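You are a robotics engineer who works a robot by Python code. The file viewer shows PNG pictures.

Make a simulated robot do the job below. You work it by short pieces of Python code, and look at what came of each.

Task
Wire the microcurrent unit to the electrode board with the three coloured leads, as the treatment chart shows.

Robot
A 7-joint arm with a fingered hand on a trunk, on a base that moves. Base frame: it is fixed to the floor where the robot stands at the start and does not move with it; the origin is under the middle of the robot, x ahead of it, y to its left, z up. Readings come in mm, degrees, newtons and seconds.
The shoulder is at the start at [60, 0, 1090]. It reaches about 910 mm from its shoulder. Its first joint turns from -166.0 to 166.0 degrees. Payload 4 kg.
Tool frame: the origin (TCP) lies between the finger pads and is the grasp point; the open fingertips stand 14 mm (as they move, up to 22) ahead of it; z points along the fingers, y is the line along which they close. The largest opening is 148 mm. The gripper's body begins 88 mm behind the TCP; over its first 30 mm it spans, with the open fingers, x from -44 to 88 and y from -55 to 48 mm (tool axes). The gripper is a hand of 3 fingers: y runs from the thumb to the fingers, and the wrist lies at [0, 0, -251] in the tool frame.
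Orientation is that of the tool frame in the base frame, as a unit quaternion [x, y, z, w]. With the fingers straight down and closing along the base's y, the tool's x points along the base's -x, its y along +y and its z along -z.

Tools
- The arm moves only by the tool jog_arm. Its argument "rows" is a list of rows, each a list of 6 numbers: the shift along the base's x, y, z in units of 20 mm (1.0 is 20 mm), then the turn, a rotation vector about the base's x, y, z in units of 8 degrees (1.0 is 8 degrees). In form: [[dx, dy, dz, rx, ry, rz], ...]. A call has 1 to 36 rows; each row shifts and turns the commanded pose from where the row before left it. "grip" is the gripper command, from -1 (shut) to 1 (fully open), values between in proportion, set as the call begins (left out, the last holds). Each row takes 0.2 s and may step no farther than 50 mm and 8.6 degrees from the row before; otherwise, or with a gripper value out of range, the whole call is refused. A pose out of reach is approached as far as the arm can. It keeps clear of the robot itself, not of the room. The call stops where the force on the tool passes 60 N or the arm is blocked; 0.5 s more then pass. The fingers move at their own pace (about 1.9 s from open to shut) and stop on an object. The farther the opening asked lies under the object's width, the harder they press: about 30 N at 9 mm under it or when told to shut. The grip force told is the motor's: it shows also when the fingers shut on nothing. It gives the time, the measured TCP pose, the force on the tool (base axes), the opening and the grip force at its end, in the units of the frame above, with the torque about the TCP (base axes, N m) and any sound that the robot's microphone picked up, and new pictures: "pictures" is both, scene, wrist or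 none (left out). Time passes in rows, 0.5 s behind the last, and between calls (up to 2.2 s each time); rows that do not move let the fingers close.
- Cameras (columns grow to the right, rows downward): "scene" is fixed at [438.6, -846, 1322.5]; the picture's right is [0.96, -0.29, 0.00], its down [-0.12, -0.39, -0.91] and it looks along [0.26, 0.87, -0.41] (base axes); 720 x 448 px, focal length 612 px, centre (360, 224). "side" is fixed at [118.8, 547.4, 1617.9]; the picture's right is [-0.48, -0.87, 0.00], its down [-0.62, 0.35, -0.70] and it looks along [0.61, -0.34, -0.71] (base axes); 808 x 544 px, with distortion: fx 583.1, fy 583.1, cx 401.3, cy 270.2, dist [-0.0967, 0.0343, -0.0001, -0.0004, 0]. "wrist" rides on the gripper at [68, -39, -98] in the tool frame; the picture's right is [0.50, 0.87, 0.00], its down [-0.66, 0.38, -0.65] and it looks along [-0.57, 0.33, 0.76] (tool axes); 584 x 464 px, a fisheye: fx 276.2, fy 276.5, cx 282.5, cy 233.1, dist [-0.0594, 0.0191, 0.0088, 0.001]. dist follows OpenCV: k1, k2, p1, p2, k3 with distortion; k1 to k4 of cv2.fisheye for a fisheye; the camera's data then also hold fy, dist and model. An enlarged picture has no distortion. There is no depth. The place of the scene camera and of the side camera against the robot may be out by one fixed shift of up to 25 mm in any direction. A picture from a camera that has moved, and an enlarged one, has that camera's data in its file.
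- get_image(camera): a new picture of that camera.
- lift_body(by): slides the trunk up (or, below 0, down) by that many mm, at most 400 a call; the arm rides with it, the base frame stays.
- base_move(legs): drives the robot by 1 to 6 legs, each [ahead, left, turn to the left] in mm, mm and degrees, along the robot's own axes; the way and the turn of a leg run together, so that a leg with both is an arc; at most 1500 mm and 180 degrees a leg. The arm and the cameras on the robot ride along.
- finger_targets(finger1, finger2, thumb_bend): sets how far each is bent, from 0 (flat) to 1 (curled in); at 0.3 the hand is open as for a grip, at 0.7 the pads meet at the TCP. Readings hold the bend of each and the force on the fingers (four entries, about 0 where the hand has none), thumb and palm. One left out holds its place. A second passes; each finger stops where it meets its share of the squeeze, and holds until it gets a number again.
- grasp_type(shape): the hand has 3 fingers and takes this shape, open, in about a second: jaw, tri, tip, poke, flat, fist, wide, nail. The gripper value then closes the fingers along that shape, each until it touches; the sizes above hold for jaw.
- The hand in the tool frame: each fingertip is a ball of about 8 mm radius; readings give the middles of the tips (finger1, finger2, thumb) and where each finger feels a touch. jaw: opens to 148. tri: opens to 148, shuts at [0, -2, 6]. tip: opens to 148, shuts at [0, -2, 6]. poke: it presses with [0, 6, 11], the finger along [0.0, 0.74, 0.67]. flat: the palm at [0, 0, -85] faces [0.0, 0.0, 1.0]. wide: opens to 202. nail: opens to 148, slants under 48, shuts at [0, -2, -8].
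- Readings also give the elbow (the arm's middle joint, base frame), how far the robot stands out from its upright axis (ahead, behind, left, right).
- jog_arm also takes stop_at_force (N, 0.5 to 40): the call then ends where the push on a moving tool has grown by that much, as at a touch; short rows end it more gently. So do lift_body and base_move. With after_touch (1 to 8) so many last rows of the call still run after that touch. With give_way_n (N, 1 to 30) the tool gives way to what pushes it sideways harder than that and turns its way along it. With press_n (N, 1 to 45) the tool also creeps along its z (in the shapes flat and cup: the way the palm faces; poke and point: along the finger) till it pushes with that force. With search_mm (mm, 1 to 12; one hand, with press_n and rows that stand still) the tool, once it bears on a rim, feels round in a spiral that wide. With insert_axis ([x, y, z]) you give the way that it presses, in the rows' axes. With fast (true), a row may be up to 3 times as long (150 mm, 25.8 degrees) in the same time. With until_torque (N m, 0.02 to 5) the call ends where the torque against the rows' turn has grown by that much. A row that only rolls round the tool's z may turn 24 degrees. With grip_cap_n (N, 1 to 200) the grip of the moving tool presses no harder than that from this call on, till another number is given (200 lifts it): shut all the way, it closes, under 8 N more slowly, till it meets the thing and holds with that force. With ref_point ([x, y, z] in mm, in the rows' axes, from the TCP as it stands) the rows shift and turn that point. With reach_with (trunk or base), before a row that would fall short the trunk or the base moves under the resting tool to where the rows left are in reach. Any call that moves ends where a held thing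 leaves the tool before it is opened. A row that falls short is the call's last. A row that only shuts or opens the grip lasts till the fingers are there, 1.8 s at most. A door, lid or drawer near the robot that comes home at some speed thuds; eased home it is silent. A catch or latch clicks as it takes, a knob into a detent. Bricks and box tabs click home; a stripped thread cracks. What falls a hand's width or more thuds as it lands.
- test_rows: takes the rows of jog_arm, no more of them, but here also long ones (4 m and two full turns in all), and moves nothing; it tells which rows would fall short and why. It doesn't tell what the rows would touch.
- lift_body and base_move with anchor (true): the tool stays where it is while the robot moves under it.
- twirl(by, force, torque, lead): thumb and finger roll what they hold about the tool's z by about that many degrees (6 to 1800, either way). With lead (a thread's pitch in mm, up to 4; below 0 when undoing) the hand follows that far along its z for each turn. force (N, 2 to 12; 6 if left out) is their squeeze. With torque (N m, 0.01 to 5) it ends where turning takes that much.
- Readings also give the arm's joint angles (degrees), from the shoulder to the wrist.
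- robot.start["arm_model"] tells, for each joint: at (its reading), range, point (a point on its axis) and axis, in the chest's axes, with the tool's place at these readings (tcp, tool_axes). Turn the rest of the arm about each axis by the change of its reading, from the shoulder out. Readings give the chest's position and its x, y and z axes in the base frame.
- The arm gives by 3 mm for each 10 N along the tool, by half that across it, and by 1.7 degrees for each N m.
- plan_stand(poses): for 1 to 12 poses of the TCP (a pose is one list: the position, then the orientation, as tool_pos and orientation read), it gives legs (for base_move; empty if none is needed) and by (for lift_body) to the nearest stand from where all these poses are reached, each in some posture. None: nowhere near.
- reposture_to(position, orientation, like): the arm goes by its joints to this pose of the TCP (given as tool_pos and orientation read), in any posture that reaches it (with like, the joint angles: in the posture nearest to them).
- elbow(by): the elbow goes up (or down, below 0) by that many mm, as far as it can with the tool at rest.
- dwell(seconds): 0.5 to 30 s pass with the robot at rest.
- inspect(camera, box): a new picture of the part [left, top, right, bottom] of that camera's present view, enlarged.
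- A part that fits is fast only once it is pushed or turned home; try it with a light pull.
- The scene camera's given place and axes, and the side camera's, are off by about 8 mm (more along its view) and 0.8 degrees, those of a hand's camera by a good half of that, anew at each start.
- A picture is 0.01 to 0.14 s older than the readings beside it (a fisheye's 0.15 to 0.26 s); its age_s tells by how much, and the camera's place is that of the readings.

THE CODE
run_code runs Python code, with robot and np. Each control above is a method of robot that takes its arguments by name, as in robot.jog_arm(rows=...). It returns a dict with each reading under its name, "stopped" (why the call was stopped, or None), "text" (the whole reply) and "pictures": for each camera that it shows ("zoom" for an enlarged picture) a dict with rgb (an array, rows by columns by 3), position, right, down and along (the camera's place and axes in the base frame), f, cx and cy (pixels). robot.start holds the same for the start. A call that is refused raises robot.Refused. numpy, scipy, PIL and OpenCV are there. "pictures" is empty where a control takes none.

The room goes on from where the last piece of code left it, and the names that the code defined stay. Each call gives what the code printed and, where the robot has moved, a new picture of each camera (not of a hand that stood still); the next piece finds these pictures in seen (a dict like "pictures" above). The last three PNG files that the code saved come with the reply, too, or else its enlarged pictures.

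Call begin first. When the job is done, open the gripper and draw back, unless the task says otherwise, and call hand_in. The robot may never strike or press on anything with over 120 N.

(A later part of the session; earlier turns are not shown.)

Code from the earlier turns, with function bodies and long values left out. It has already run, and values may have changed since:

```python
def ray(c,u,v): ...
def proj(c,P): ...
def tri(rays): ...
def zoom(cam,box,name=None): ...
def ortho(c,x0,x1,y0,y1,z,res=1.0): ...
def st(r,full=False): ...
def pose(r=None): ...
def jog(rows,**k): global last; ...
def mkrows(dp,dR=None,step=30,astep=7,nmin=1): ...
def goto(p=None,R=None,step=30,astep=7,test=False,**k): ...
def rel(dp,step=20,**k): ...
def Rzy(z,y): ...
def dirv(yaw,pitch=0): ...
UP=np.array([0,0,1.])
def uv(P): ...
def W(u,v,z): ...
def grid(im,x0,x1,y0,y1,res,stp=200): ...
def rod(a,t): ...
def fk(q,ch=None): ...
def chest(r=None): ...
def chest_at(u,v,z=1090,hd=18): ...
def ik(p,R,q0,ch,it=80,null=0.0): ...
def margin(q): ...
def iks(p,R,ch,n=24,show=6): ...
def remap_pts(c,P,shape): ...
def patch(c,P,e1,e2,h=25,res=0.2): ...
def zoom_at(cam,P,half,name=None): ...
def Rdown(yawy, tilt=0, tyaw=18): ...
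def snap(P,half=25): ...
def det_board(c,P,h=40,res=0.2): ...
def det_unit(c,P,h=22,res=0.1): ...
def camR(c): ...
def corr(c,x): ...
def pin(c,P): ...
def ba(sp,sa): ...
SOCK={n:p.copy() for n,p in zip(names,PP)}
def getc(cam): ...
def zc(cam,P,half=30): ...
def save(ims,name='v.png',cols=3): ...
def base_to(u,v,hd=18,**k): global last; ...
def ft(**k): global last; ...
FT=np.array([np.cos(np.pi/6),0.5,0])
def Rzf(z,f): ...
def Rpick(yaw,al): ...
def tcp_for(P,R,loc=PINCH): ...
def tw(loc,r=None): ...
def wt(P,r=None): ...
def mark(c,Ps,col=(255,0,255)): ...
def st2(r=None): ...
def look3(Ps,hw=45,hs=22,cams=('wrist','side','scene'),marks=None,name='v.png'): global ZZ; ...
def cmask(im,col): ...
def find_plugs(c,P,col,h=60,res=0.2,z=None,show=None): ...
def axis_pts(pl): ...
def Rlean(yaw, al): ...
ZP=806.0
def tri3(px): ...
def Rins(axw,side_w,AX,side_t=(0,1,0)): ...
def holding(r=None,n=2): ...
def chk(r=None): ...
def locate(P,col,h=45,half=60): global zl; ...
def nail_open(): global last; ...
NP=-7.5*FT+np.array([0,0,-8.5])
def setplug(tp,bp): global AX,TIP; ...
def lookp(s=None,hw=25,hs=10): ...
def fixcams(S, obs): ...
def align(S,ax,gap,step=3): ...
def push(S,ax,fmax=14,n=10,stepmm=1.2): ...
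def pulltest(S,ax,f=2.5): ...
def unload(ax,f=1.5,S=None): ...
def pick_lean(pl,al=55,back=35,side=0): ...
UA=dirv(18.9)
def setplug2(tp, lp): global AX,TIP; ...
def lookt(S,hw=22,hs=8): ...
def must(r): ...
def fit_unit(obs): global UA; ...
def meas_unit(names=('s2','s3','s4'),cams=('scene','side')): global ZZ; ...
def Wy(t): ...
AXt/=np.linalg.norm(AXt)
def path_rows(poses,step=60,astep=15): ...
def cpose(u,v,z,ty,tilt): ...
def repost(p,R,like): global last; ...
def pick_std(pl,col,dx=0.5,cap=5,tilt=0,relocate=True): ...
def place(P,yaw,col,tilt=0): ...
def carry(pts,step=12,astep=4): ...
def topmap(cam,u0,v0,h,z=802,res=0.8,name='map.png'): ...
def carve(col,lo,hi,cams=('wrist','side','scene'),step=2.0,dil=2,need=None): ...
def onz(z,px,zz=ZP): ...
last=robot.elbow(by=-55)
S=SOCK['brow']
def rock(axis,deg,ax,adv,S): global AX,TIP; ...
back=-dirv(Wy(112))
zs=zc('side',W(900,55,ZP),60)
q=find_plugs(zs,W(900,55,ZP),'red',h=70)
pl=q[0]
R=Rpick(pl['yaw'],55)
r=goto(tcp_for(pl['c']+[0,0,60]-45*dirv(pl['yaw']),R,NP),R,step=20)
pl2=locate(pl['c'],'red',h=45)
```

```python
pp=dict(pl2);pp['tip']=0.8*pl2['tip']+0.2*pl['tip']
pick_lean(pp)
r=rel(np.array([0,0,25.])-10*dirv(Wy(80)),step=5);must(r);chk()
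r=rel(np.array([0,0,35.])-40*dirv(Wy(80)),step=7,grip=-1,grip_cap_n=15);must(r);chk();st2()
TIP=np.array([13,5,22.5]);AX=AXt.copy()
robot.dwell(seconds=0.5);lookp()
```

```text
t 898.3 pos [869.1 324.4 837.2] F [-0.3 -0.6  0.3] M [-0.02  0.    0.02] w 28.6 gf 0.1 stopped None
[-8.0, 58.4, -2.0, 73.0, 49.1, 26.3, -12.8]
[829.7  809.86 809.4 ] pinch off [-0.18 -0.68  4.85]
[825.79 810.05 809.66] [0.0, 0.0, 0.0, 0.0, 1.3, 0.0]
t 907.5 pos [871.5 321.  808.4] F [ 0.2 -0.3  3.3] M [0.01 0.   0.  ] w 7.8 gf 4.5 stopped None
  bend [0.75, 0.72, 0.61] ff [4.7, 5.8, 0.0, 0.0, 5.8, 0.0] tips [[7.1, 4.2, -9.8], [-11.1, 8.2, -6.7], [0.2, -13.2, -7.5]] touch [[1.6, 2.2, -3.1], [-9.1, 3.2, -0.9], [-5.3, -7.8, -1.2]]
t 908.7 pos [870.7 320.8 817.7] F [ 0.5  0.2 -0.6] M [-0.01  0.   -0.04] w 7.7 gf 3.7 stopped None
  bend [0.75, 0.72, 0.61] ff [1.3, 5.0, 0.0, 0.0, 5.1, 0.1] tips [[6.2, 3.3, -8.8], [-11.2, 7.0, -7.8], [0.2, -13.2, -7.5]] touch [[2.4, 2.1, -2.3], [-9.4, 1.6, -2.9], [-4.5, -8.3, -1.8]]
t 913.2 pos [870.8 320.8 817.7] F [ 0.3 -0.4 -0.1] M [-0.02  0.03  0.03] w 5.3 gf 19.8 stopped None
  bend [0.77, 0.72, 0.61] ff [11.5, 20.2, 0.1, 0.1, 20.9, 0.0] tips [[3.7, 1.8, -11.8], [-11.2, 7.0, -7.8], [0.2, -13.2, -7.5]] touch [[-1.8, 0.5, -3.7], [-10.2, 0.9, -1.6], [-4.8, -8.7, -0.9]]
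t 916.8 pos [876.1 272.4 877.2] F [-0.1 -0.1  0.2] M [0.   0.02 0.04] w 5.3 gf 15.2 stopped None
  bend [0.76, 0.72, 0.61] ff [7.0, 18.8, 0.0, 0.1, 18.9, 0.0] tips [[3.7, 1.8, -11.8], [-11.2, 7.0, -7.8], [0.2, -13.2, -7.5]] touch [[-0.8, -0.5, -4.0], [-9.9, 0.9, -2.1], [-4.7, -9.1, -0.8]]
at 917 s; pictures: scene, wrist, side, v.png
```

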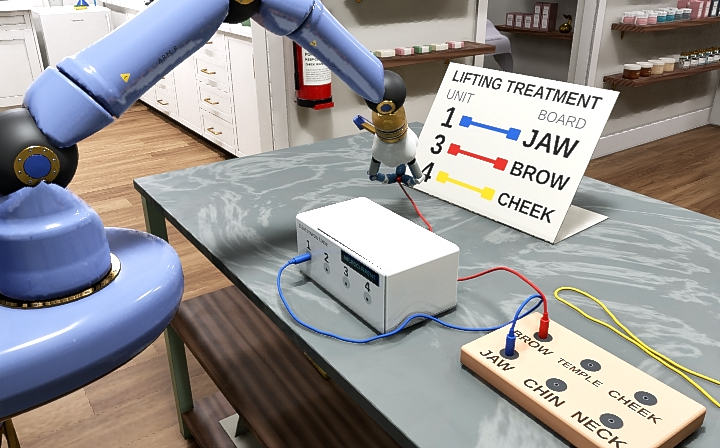

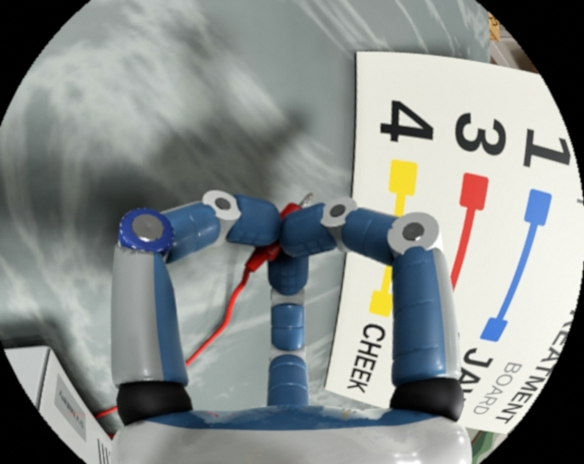

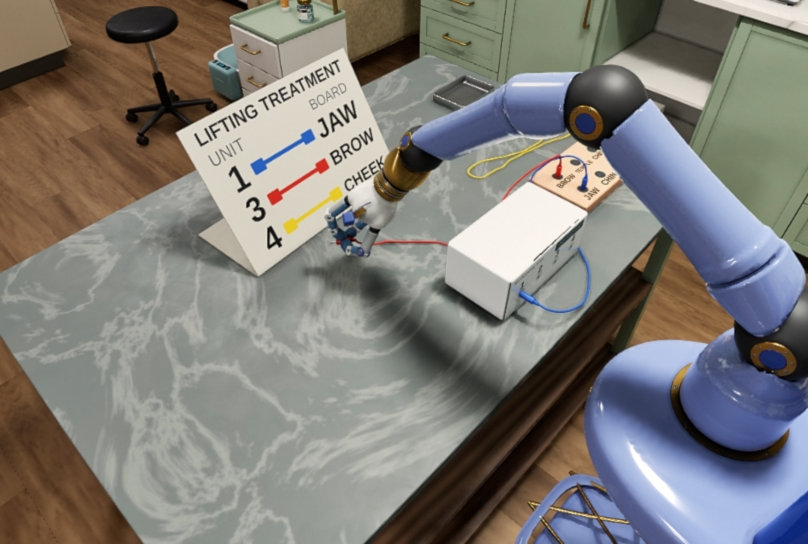

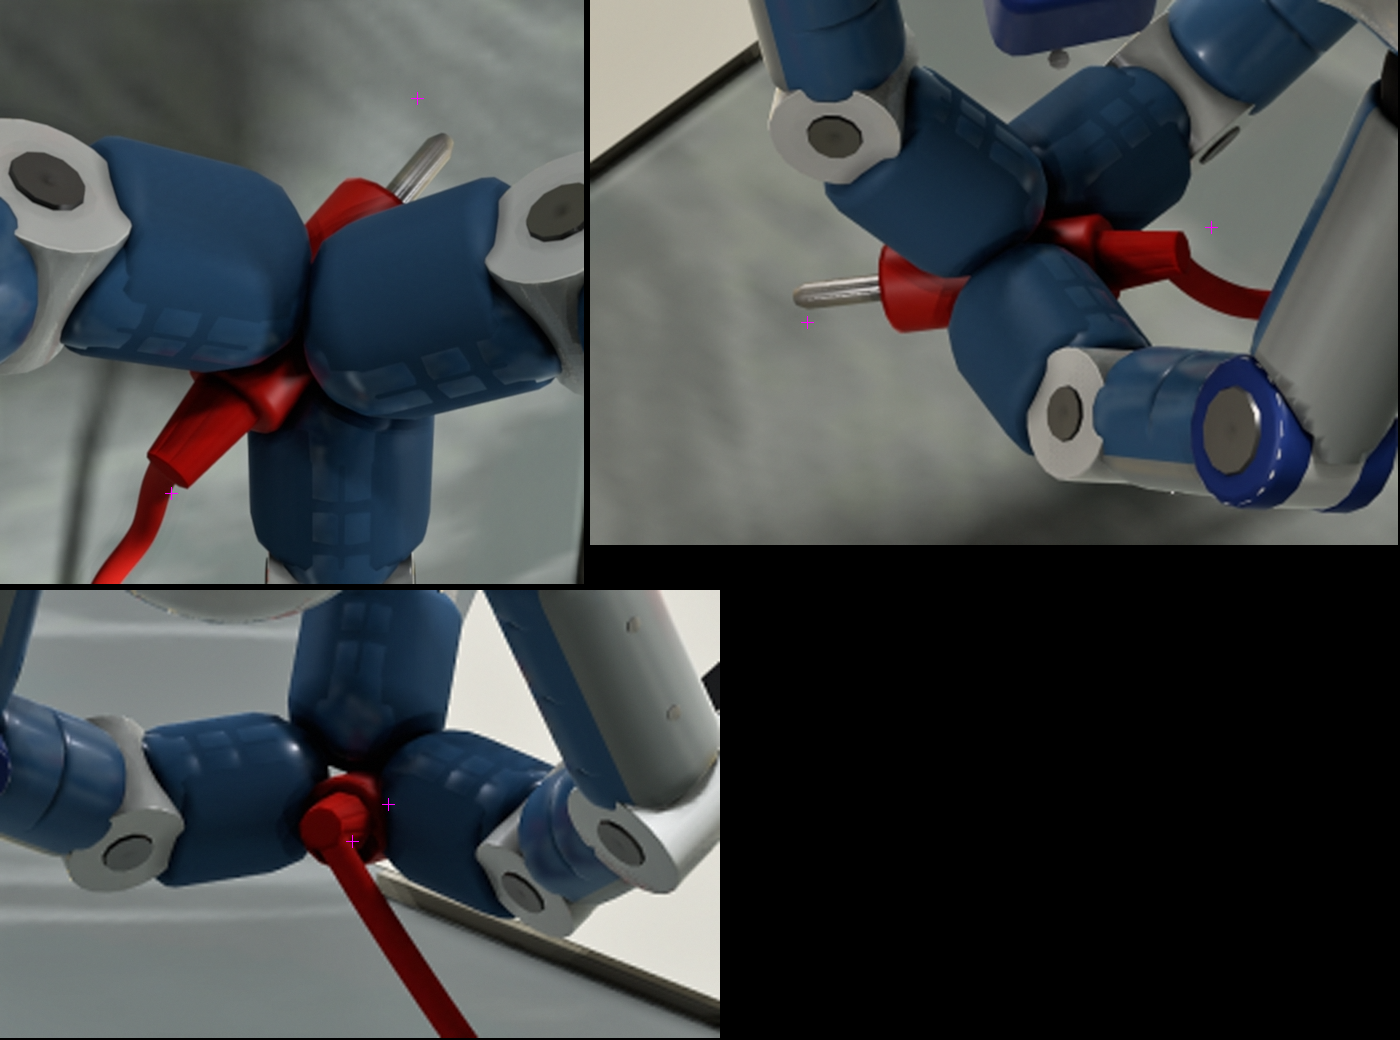

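```python
setplug([(447,135),(793,296),None],[(167,471),(1186,254),(320,826)])
Ru=Rins(UA,UP,AX,FT)
r=goto(tcp_for(W(890,-160,960),Ru,TIP),Ru,step=12,astep=3);must(r);chk();print(r['joint angles'],r['finger forces'])
base_to(190,-300);chk()
r=goto(tcp_for(W(880,-425,1030),Ru,TIP),Ru,step=12,astep=3);must(r);chk();print(r['joint angles'],r['finger forces'])
```

```text
err [0.28 0.28] [1.27 1.2  0.15] len 57.581458644582206
TIP [ 7.07 14.2  29.84] AX [38.43 41.31 82.56] alpha 34.34838752348404 side 9.534598148197636 world axis [ 63.54  68.12 -36.37]
  along -40.8 s -2.3 n 14.9
  along -41.1 s 9.7 n 4.3
  along -44.8 s -12.9 n 3.9
[66.1, 67.7, 75.9, 116.1, 42.4, -29.2, -35.9] [5.0, 19.0, 0.0, 0.1, 18.8, 0.1]
base [ 189.88 -301.01 1089.9 ] [270.7, -228.1, 17.9] None
[72.9, 45.9, 66.9, 111.2, 59.6, -3.4, -40.8] [4.7, 19.1, 0.0, 0.0, 18.8, 0.1]
at 925 s; pictures: scene, wrist, side
```

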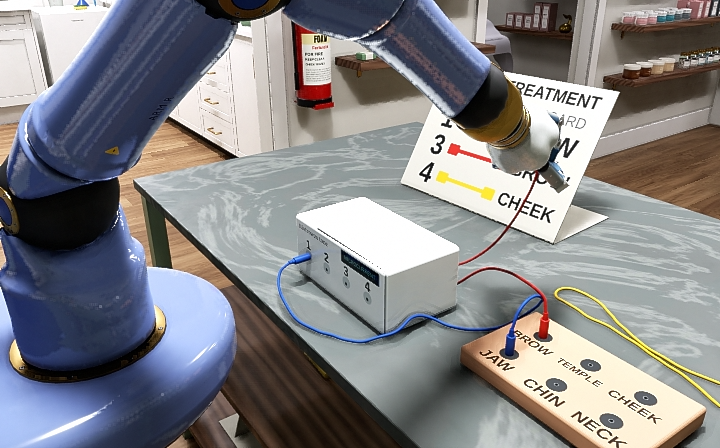

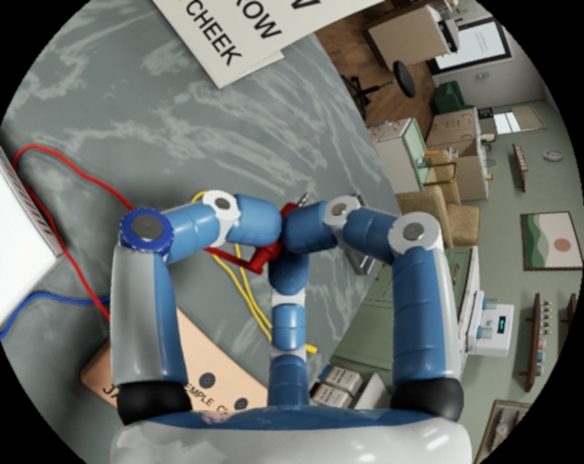

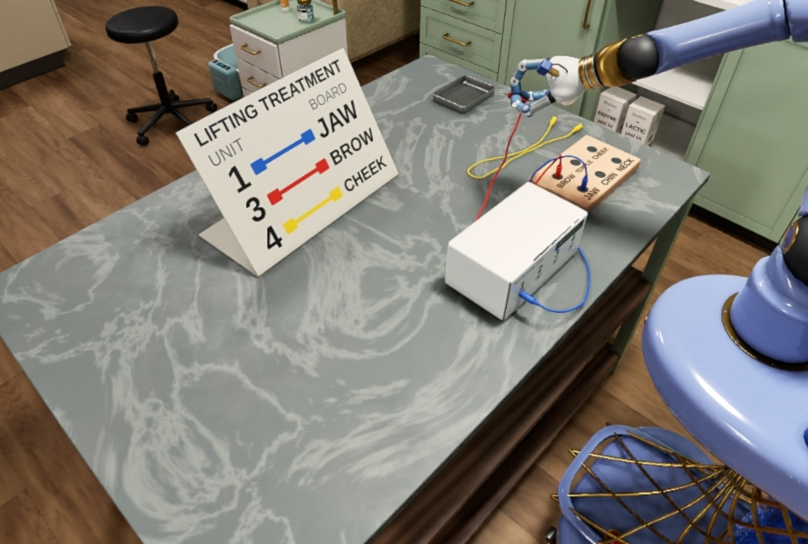

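```python
Rs=Rpick(18,58)
r=goto(tcp_for(W(850,-500,1150),Rs,TIP),Rs,step=12,astep=3);must(r);chk();print(r['joint angles'],r['finger forces'],r['contact_force'])
base_to(150,-520,anchor=True);chk();print(last['joint angles'],uv(tw(TIP)))
r=goto(tcp_for(W(790,-480,1190),Rs,TIP),Rs,step=12,astep=3);must(r);chk();print(r['joint angles'],r['finger forces'],r['contact_force'])
```

```text
[24.8, 20.7, 1.8, 77.8, 14.4, 52.3, 31.1] [2.7, 17.0, 0.1, 0.0, 16.9, 0.0] [0.1, 0.4, -0.7]
base [ 150.47 -525.83 1091.8 ] [303.1, -454.7, 17.8] None
[-3.1, 20.8, 0.7, 77.8, -3.1, 49.2, 65.2] [ 848.67 -506.28 1150.11]
[-6.6, 11.1, 1.0, 84.1, -5.2, 53.4, 69.2] [3.2, 16.8, 0.0, 0.1, 16.7, 0.1] [0.3, 0.2, 0.1]
at 935 s; pictures: scene, wrist, side
```

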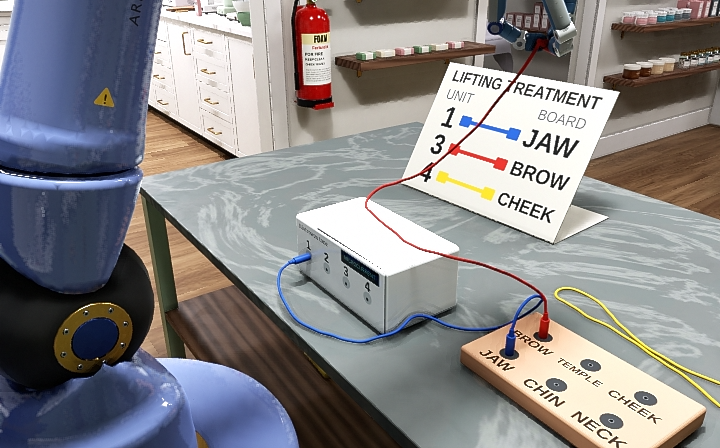

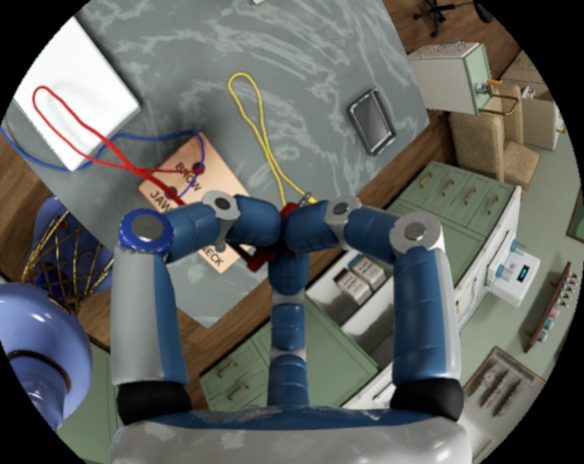

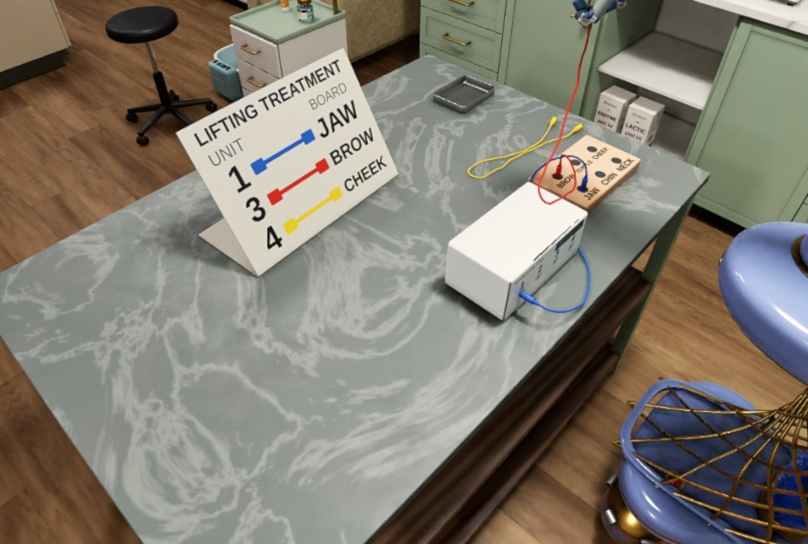

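```python
r=goto(tcp_for(W(720,-720,1150),Rs,TIP),Rs,step=12,astep=3);must(r);chk();print(r['joint angles'],r['finger forces'],r['contact_force'])
```

```text
[18.3, 6.2, -10.9, 97.8, 21.5, 49.4, 21.0] [3.3, 17.0, 0.1, 0.0, 16.1, 0.0] [-0.4, 0.4, -0.3]
at 941 s; pictures: scene, wrist, side
```

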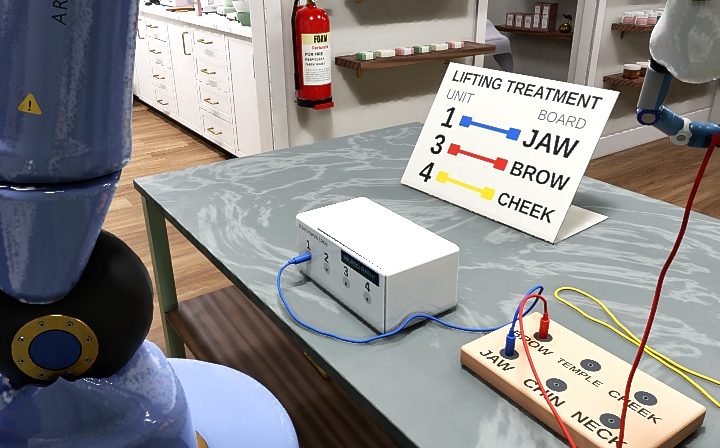

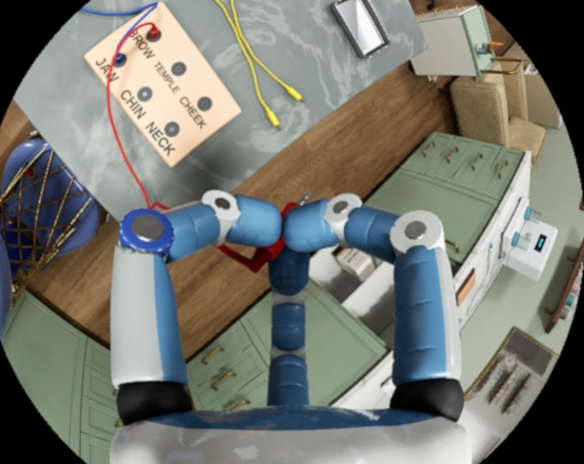

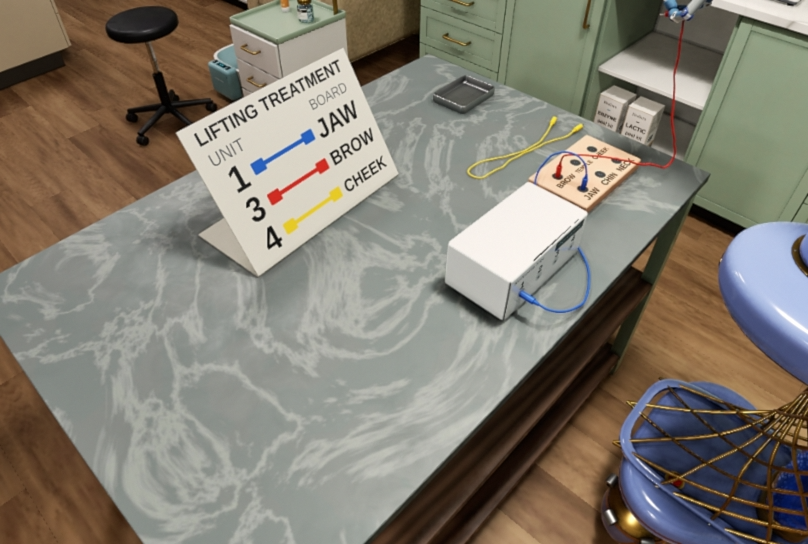

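```python
base_to(82,-545,anchor=True);chk();print(last['joint angles'],uv(tw(TIP)))
r=goto(tcp_for(W(690,-520,1090),Rs,TIP),Rs,step=12,astep=3);must(r);chk();print(r['joint angles'],r['finger forces'],r['contact_force'])
```

```text
base [  80.13 -545.25 1090.9 ] [246.0, -492.7, 17.9] None
[14.3, 15.3, -9.4, 86.2, 18.9, 49.9, 28.8] [ 715.62 -719.89 1149.36]
[-9.9, 7.9, -5.2, 106.5, -3.7, 33.5, 67.5] [2.7, 16.3, 0.1, 0.0, 16.4, 0.0] [-0.2, 0.0, 0.5]
at 948 s; pictures: scene, wrist, side
```

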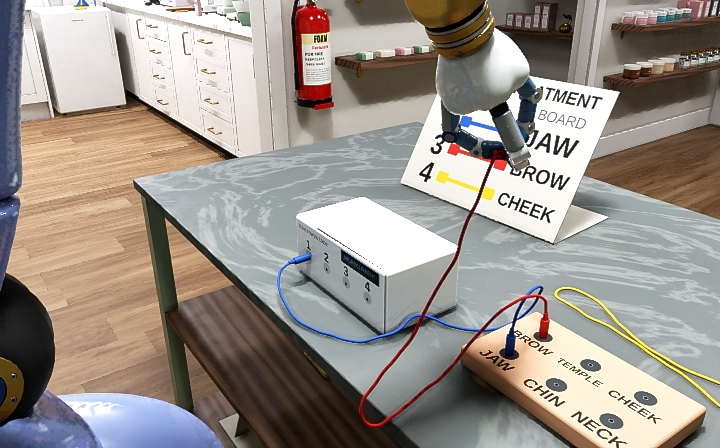

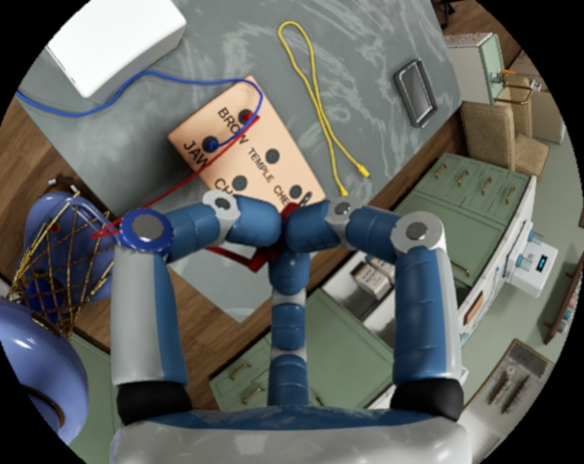

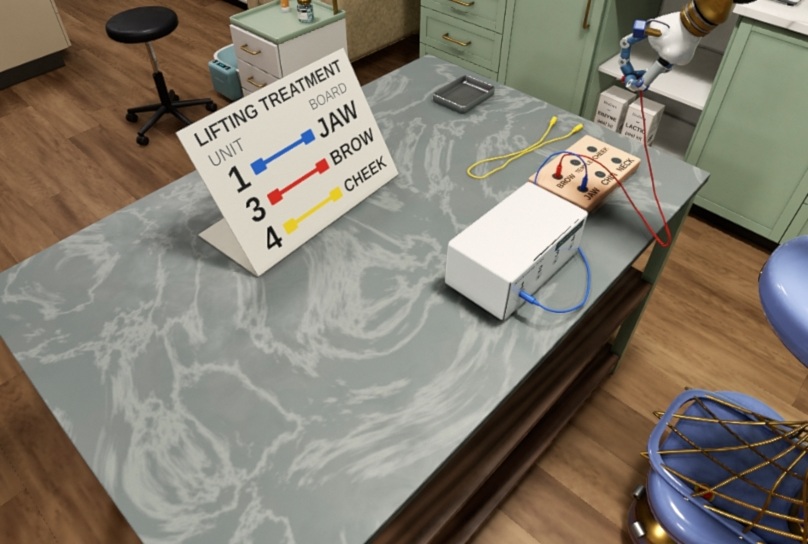

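```python
r=goto(tcp_for(W(770,-690,1070),Rs,TIP),Rs,step=12,astep=3);must(r);chk()
r=goto(tcp_for(W(740,-690,990),Rs,TIP),Rs,step=10,astep=3);must(r);chk();print(r['joint angles'],r['finger forces'],r['contact_force'])
topmap('side',640,-560,260,res=0.65)
```

```text
[17.3, 25.3, 0.2, 100.2, 21.3, 25.5, 26.2] [3.1, 15.9, 0.0, 0.0, 16.6, 0.0] [0.4, -0.1, 0.9]
at 955 s; pictures: scene, wrist, side, map.png
```

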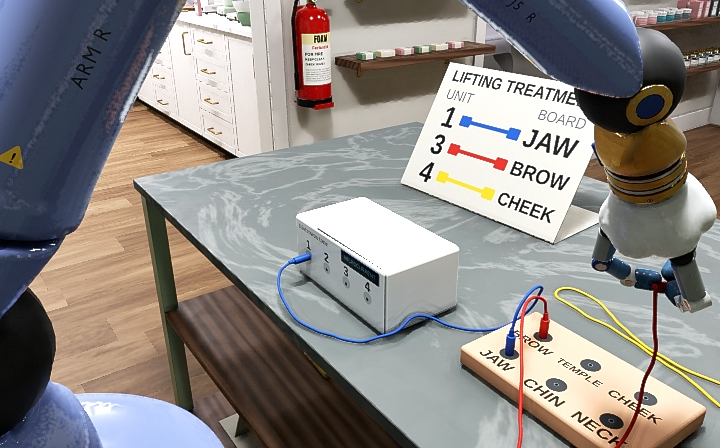

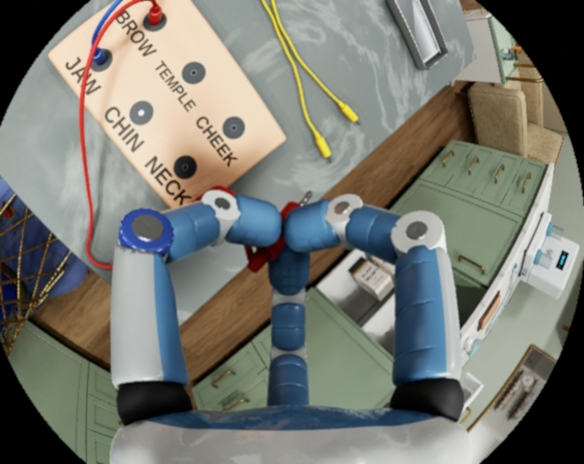

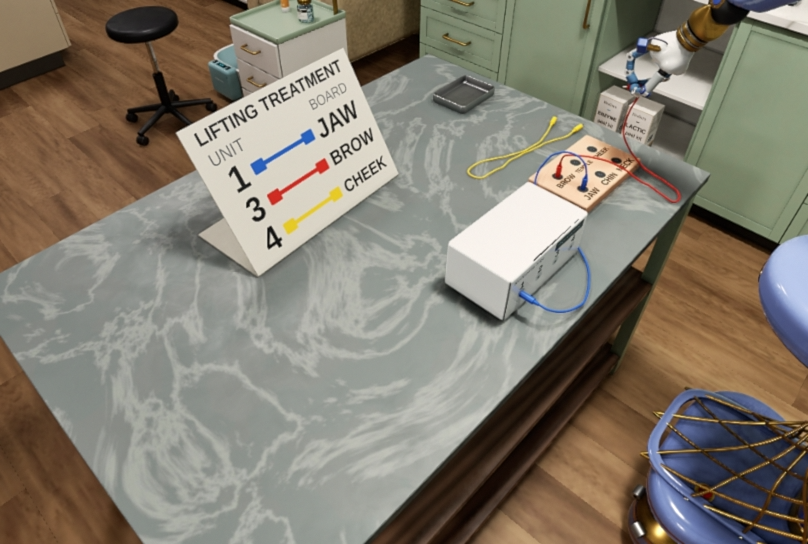

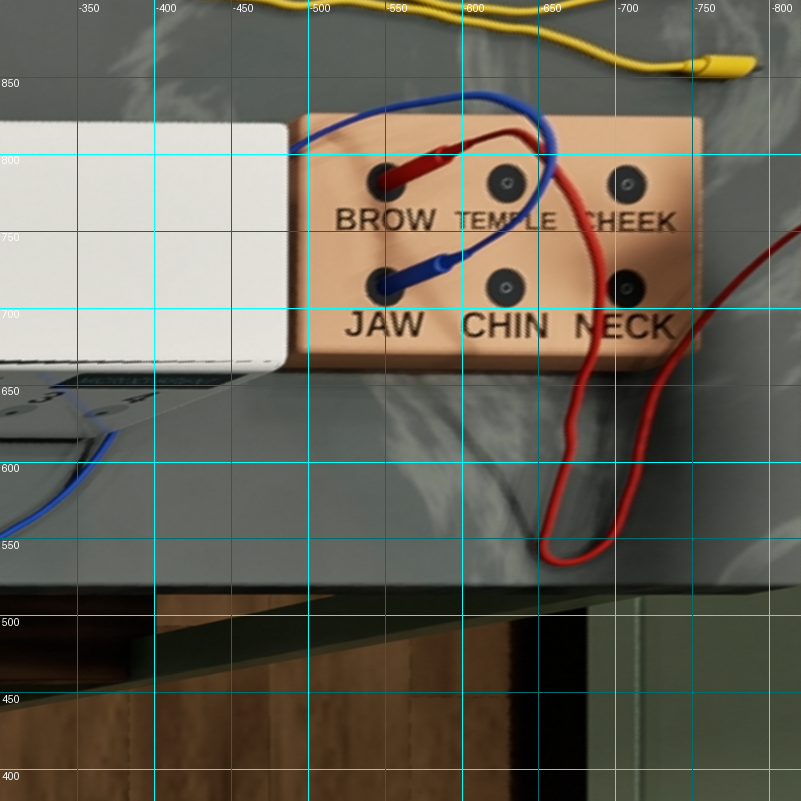

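```python
S=SOCK['s3']
wp=[(tcp_for(W(660,-540,1040),Rs,TIP),Rs),(tcp_for(W(590,-370,980),Rs,TIP),Rs),(tcp_for(W(570,-280,900),Ru,TIP),Ru),(tcp_for(S-25*UA+[0,0,3],Ru,TIP),Ru)]
t=robot.test_rows(rows=path_rows(wp+[(tcp_for(S+14*UA,Ru,TIP),Ru)]))['text'];print(t);assert 'every row' in t
for p,R in wp[:3]:
    r=goto(p,R,step=10,astep=3);must(r);chk();print(r['joint angles'],r['finger forces'],r['contact_force'])
```

```text
every row is in reach
fingertips at the last pose, as now bent (base frame): [[640.0, -67.0, 865.0], [640.0, -79.0, 852.0], [629.0, -59.0, 854.0]]
[-9.9, 5.9, -8.0, 118.4, -0.8, 23.7, 62.8] [3.3, 15.9, 0.1, 0.0, 16.4, 0.1] [-0.3, 0.5, -0.7]
[-40.4, 9.4, -8.7, 126.3, -43.4, 22.2, 129.5] [3.5, 16.3, 0.1, 0.0, 16.5, 0.1] [0.4, -0.3, -0.2]
[-105.7, 59.4, -62.4, 139.8, 0.2, -31.8, 131.5] [3.4, 16.9, 0.1, 0.0, 16.8, 0.0] [0.4, 0.2, 0.4]
at 968 s; pictures: scene, wrist, side
```

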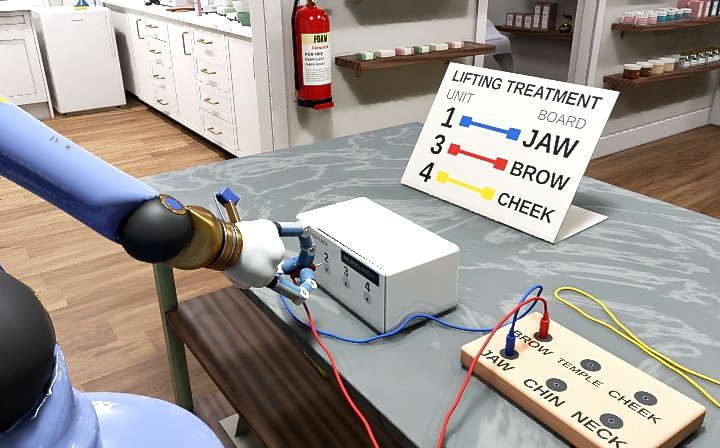

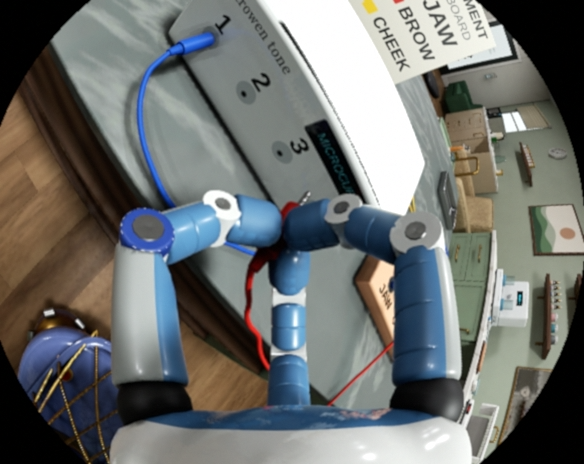

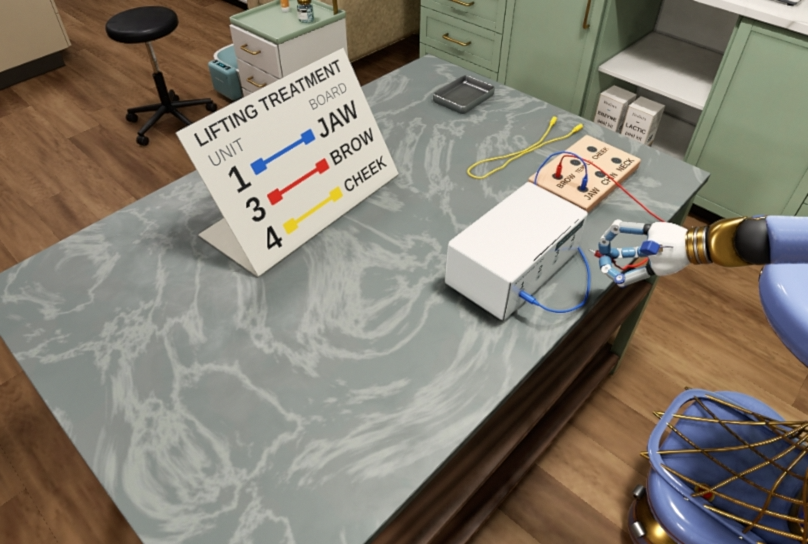

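```python
p,R=wp[3];r=goto(p,R,step=7,astep=3);must(r);chk();print(r['joint angles'],r['finger forces'],r['contact_force'],uv(np.array(r['elbow'])))
robot.dwell(seconds=0.5);lookt(S)
```

```text
[-101.0, 68.6, -56.3, 133.2, 5.1, -34.1, 134.0] [3.3, 16.9, 0.0, 0.1, 16.9, 0.1] [0.1, -0.3, -0.6] [ 110.75 -225.46 1194.  ]
at 970 s; pictures: scene, wrist, side, v.png
```

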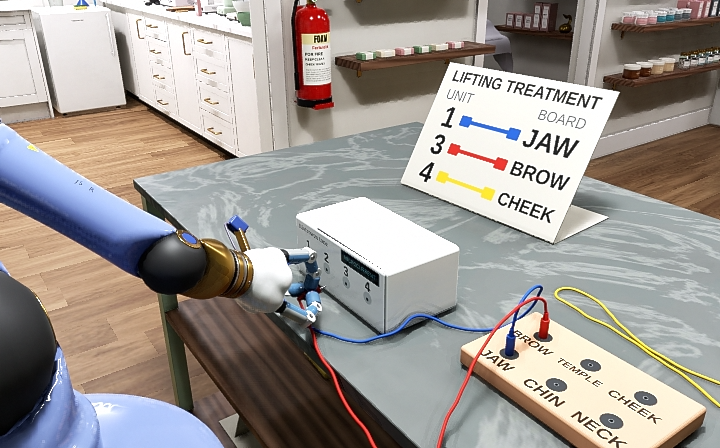

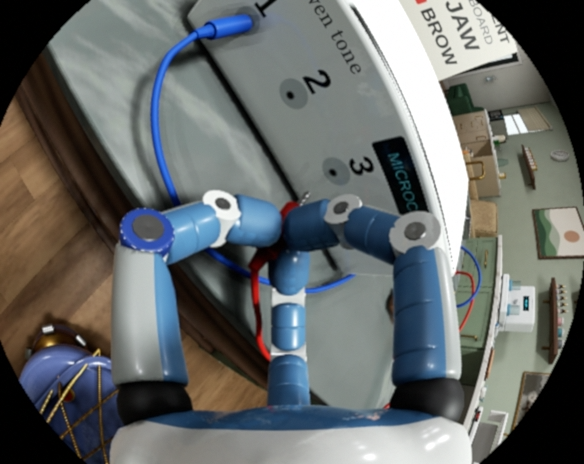

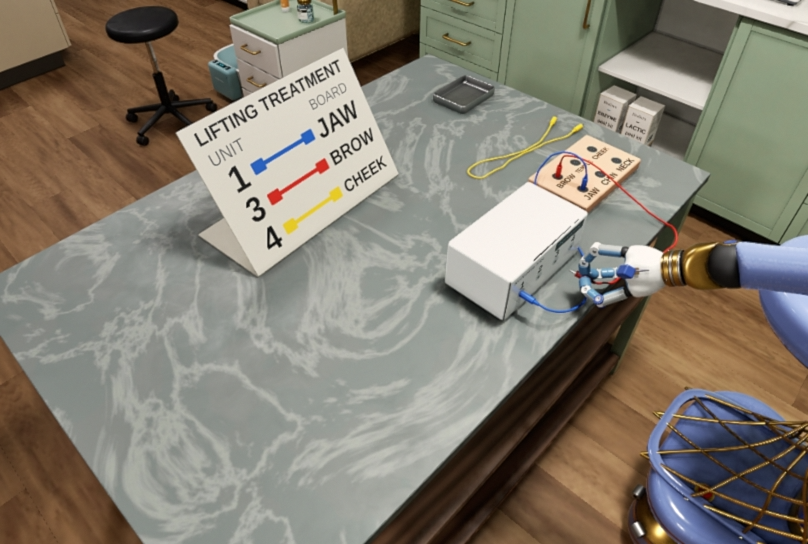

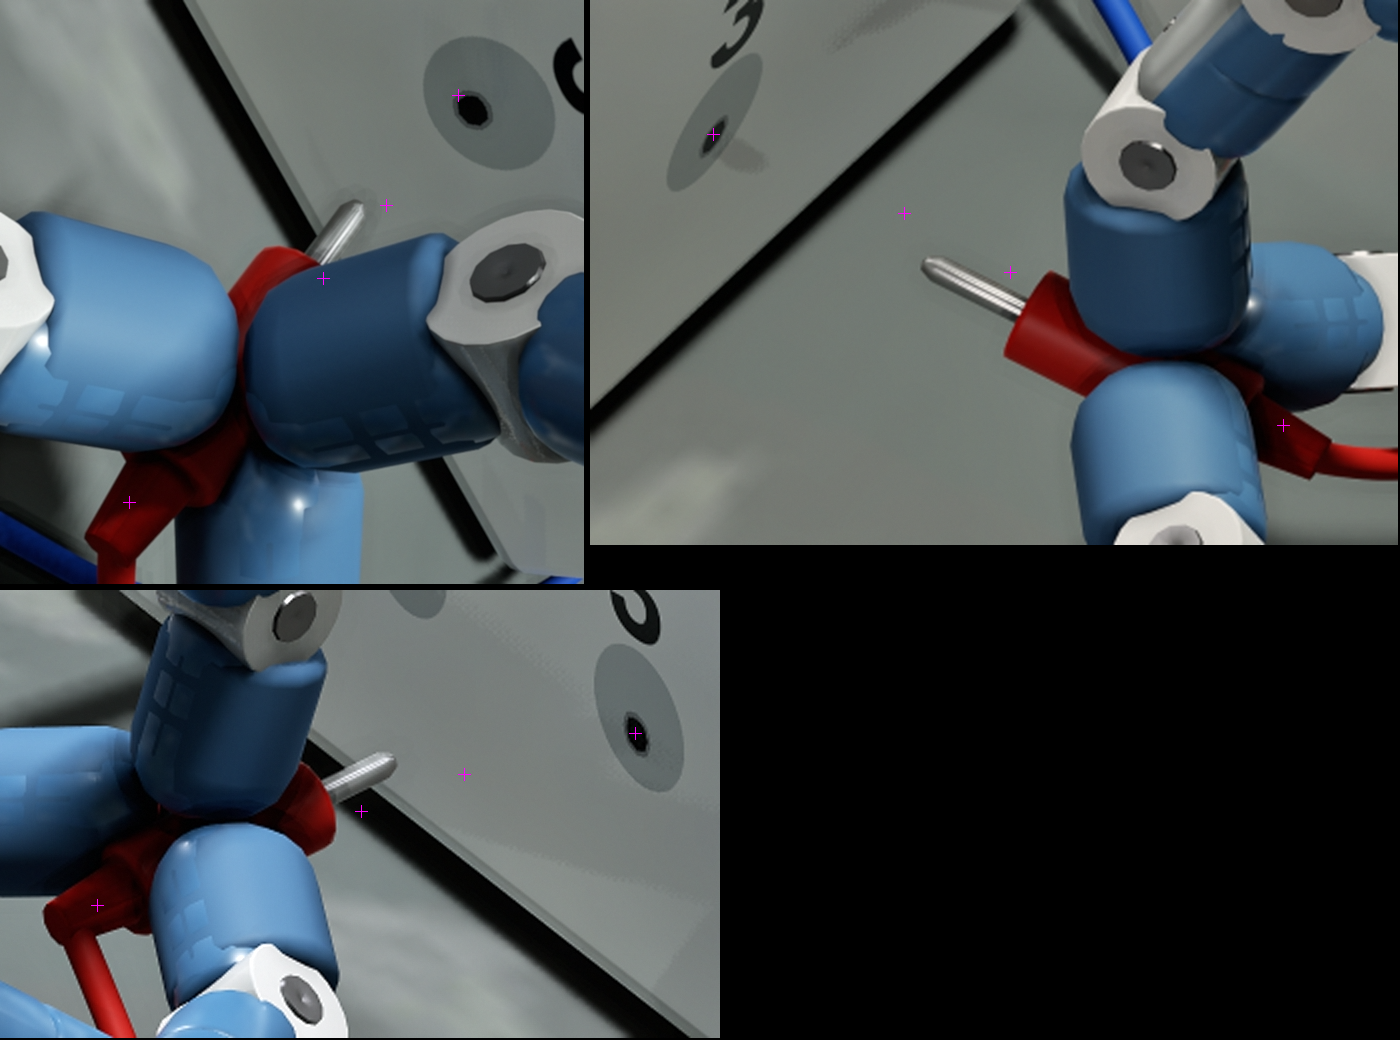

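```python
fixcams(S,[(472,109),(713,137),(637,734)])
setplug([(361,202),(923,262),(396,759)],[(107,553),(1322,459),(58,921)])
r=align(S,UA,8);must(r);chk()
robot.dwell(seconds=0.5);lookt(S)
```

```text
shift [-0.6   2.34 -1.11]
  shift [ 0.26 -0.08  0.25]
  shift [-0.28  0.15  0.12]
err [0.19 0.26 0.11] [0.17 0.31 0.15] len 52.140142331914745
TIP [ 8.96  6.5  25.3 ] AX [46.51 32.82 82.22] alpha 34.697396389424625 side 2.959068759703642 world axis [90.91 41.5   3.7 ]
  along -29.9 s 0.1 n 15.0
  along -36.4 s 12.4 n 4.6
  along -37.5 s -10.7 n 4.3
turn 7.1 tip off [-24.87  -2.22   4.8 ]
at 973 s; pictures: scene, wrist, side, v.png
```

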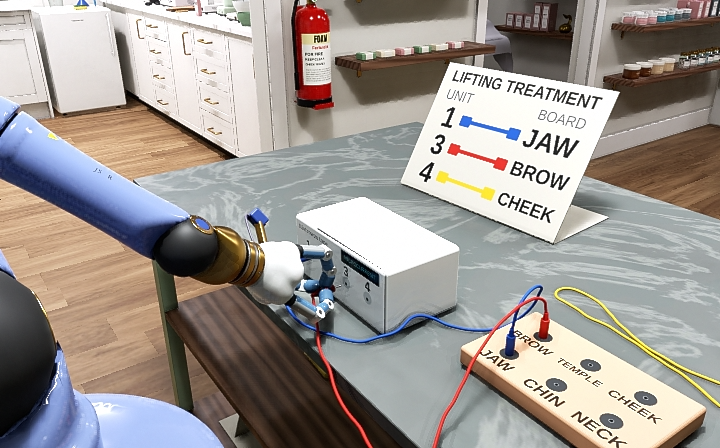

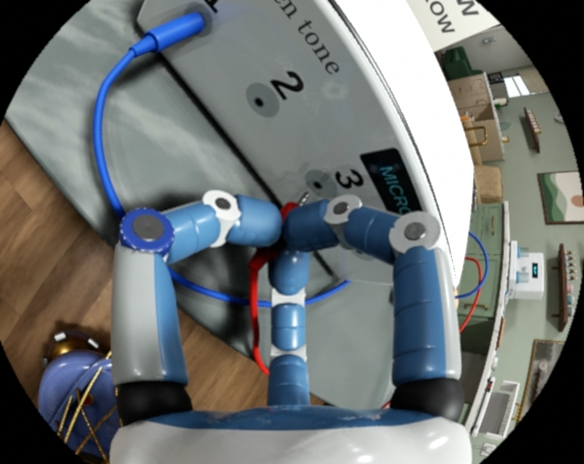

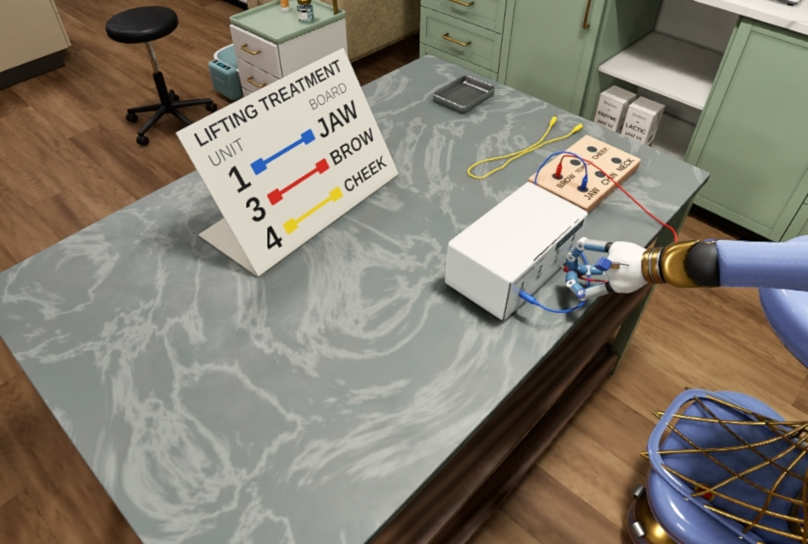

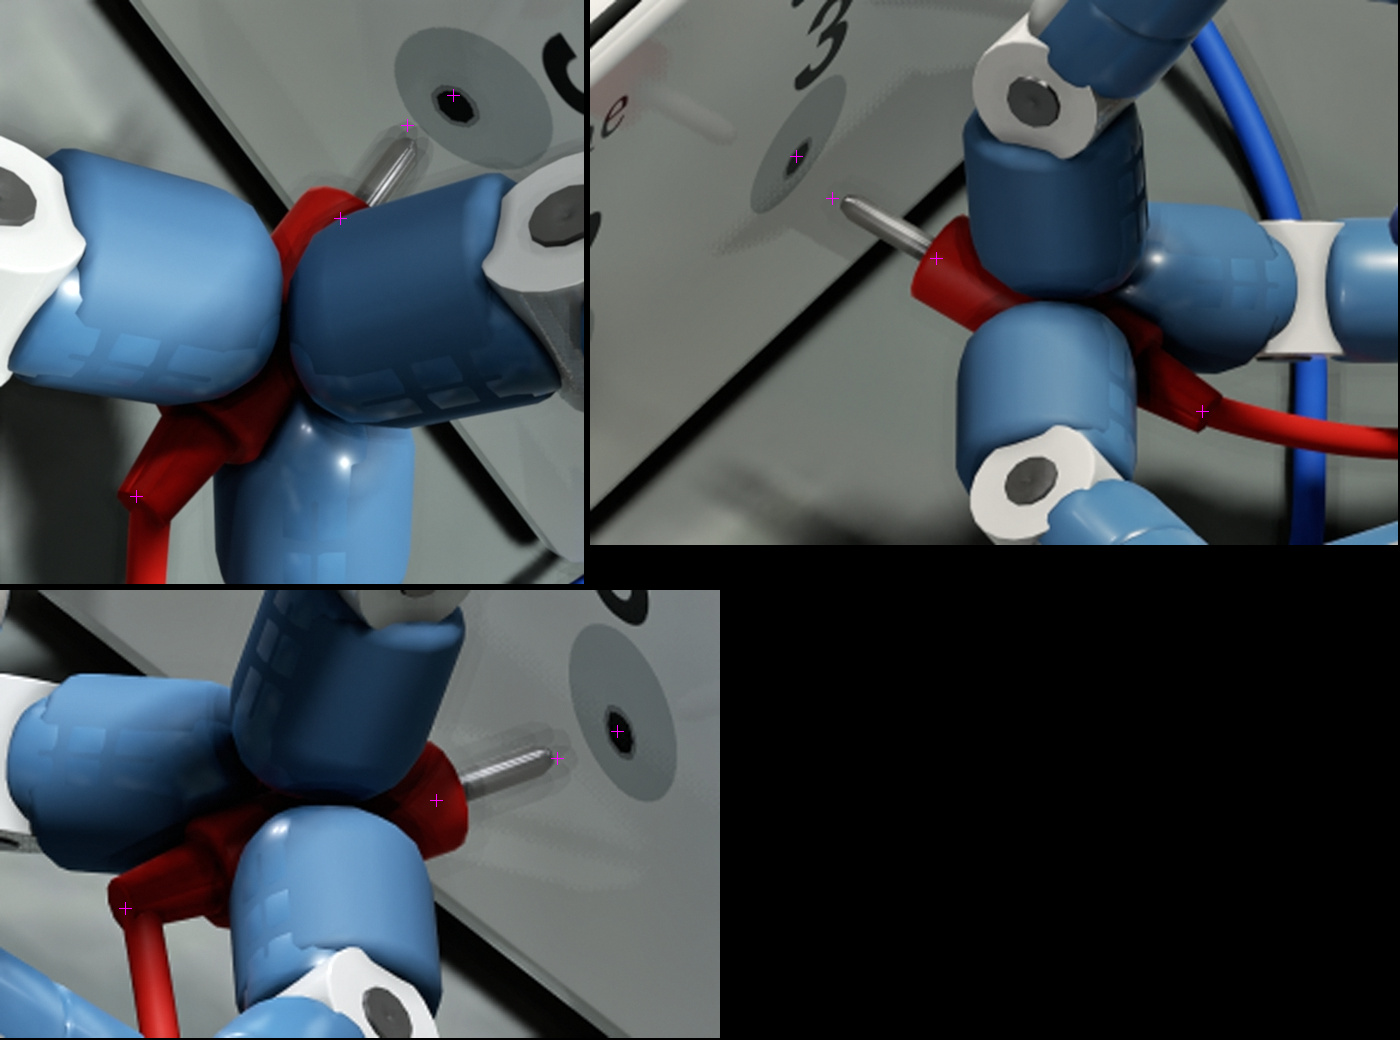

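```python
fixcams(S,[(455,105),(797,158),(620,732)])
setplug([(413,140),(842,199),(552,754)],[(137,502),(1211,413),(124,902)])
r=align(S,UA,2.5,step=1.5);must(r);chk()
robot.dwell(seconds=0.5);print(uv(tw(TIP)-S))
look3(np.array([S,S-20*UA]),hw=20,hs=7,marks=np.array([S,tw(TIP)]))
```

```text
shift [0.31 1.11 0.  ]
  shift [ 0.2  -0.02  0.16]
  shift [-0.25  0.12  0.08]
err [0.16 0.13 0.04] [0.63 0.74 0.25] len 51.896245398974905
TIP [ 9.22  6.54 23.91] AX [46.44 33.88 81.83] alpha 35.088958622627366 side 3.5118247378258545 world axis [95.75 28.84  0.43]
  along -28.8 s 0.4 n 14.1
  along -35.3 s 12.8 n 3.8
  along -36.6 s -10.3 n 3.5
turn 1.0 tip off [-5.3  -0.15 -0.73]
[-4.49  0.41  0.96]
at 975 s; pictures: scene, wrist, side, v.png
```

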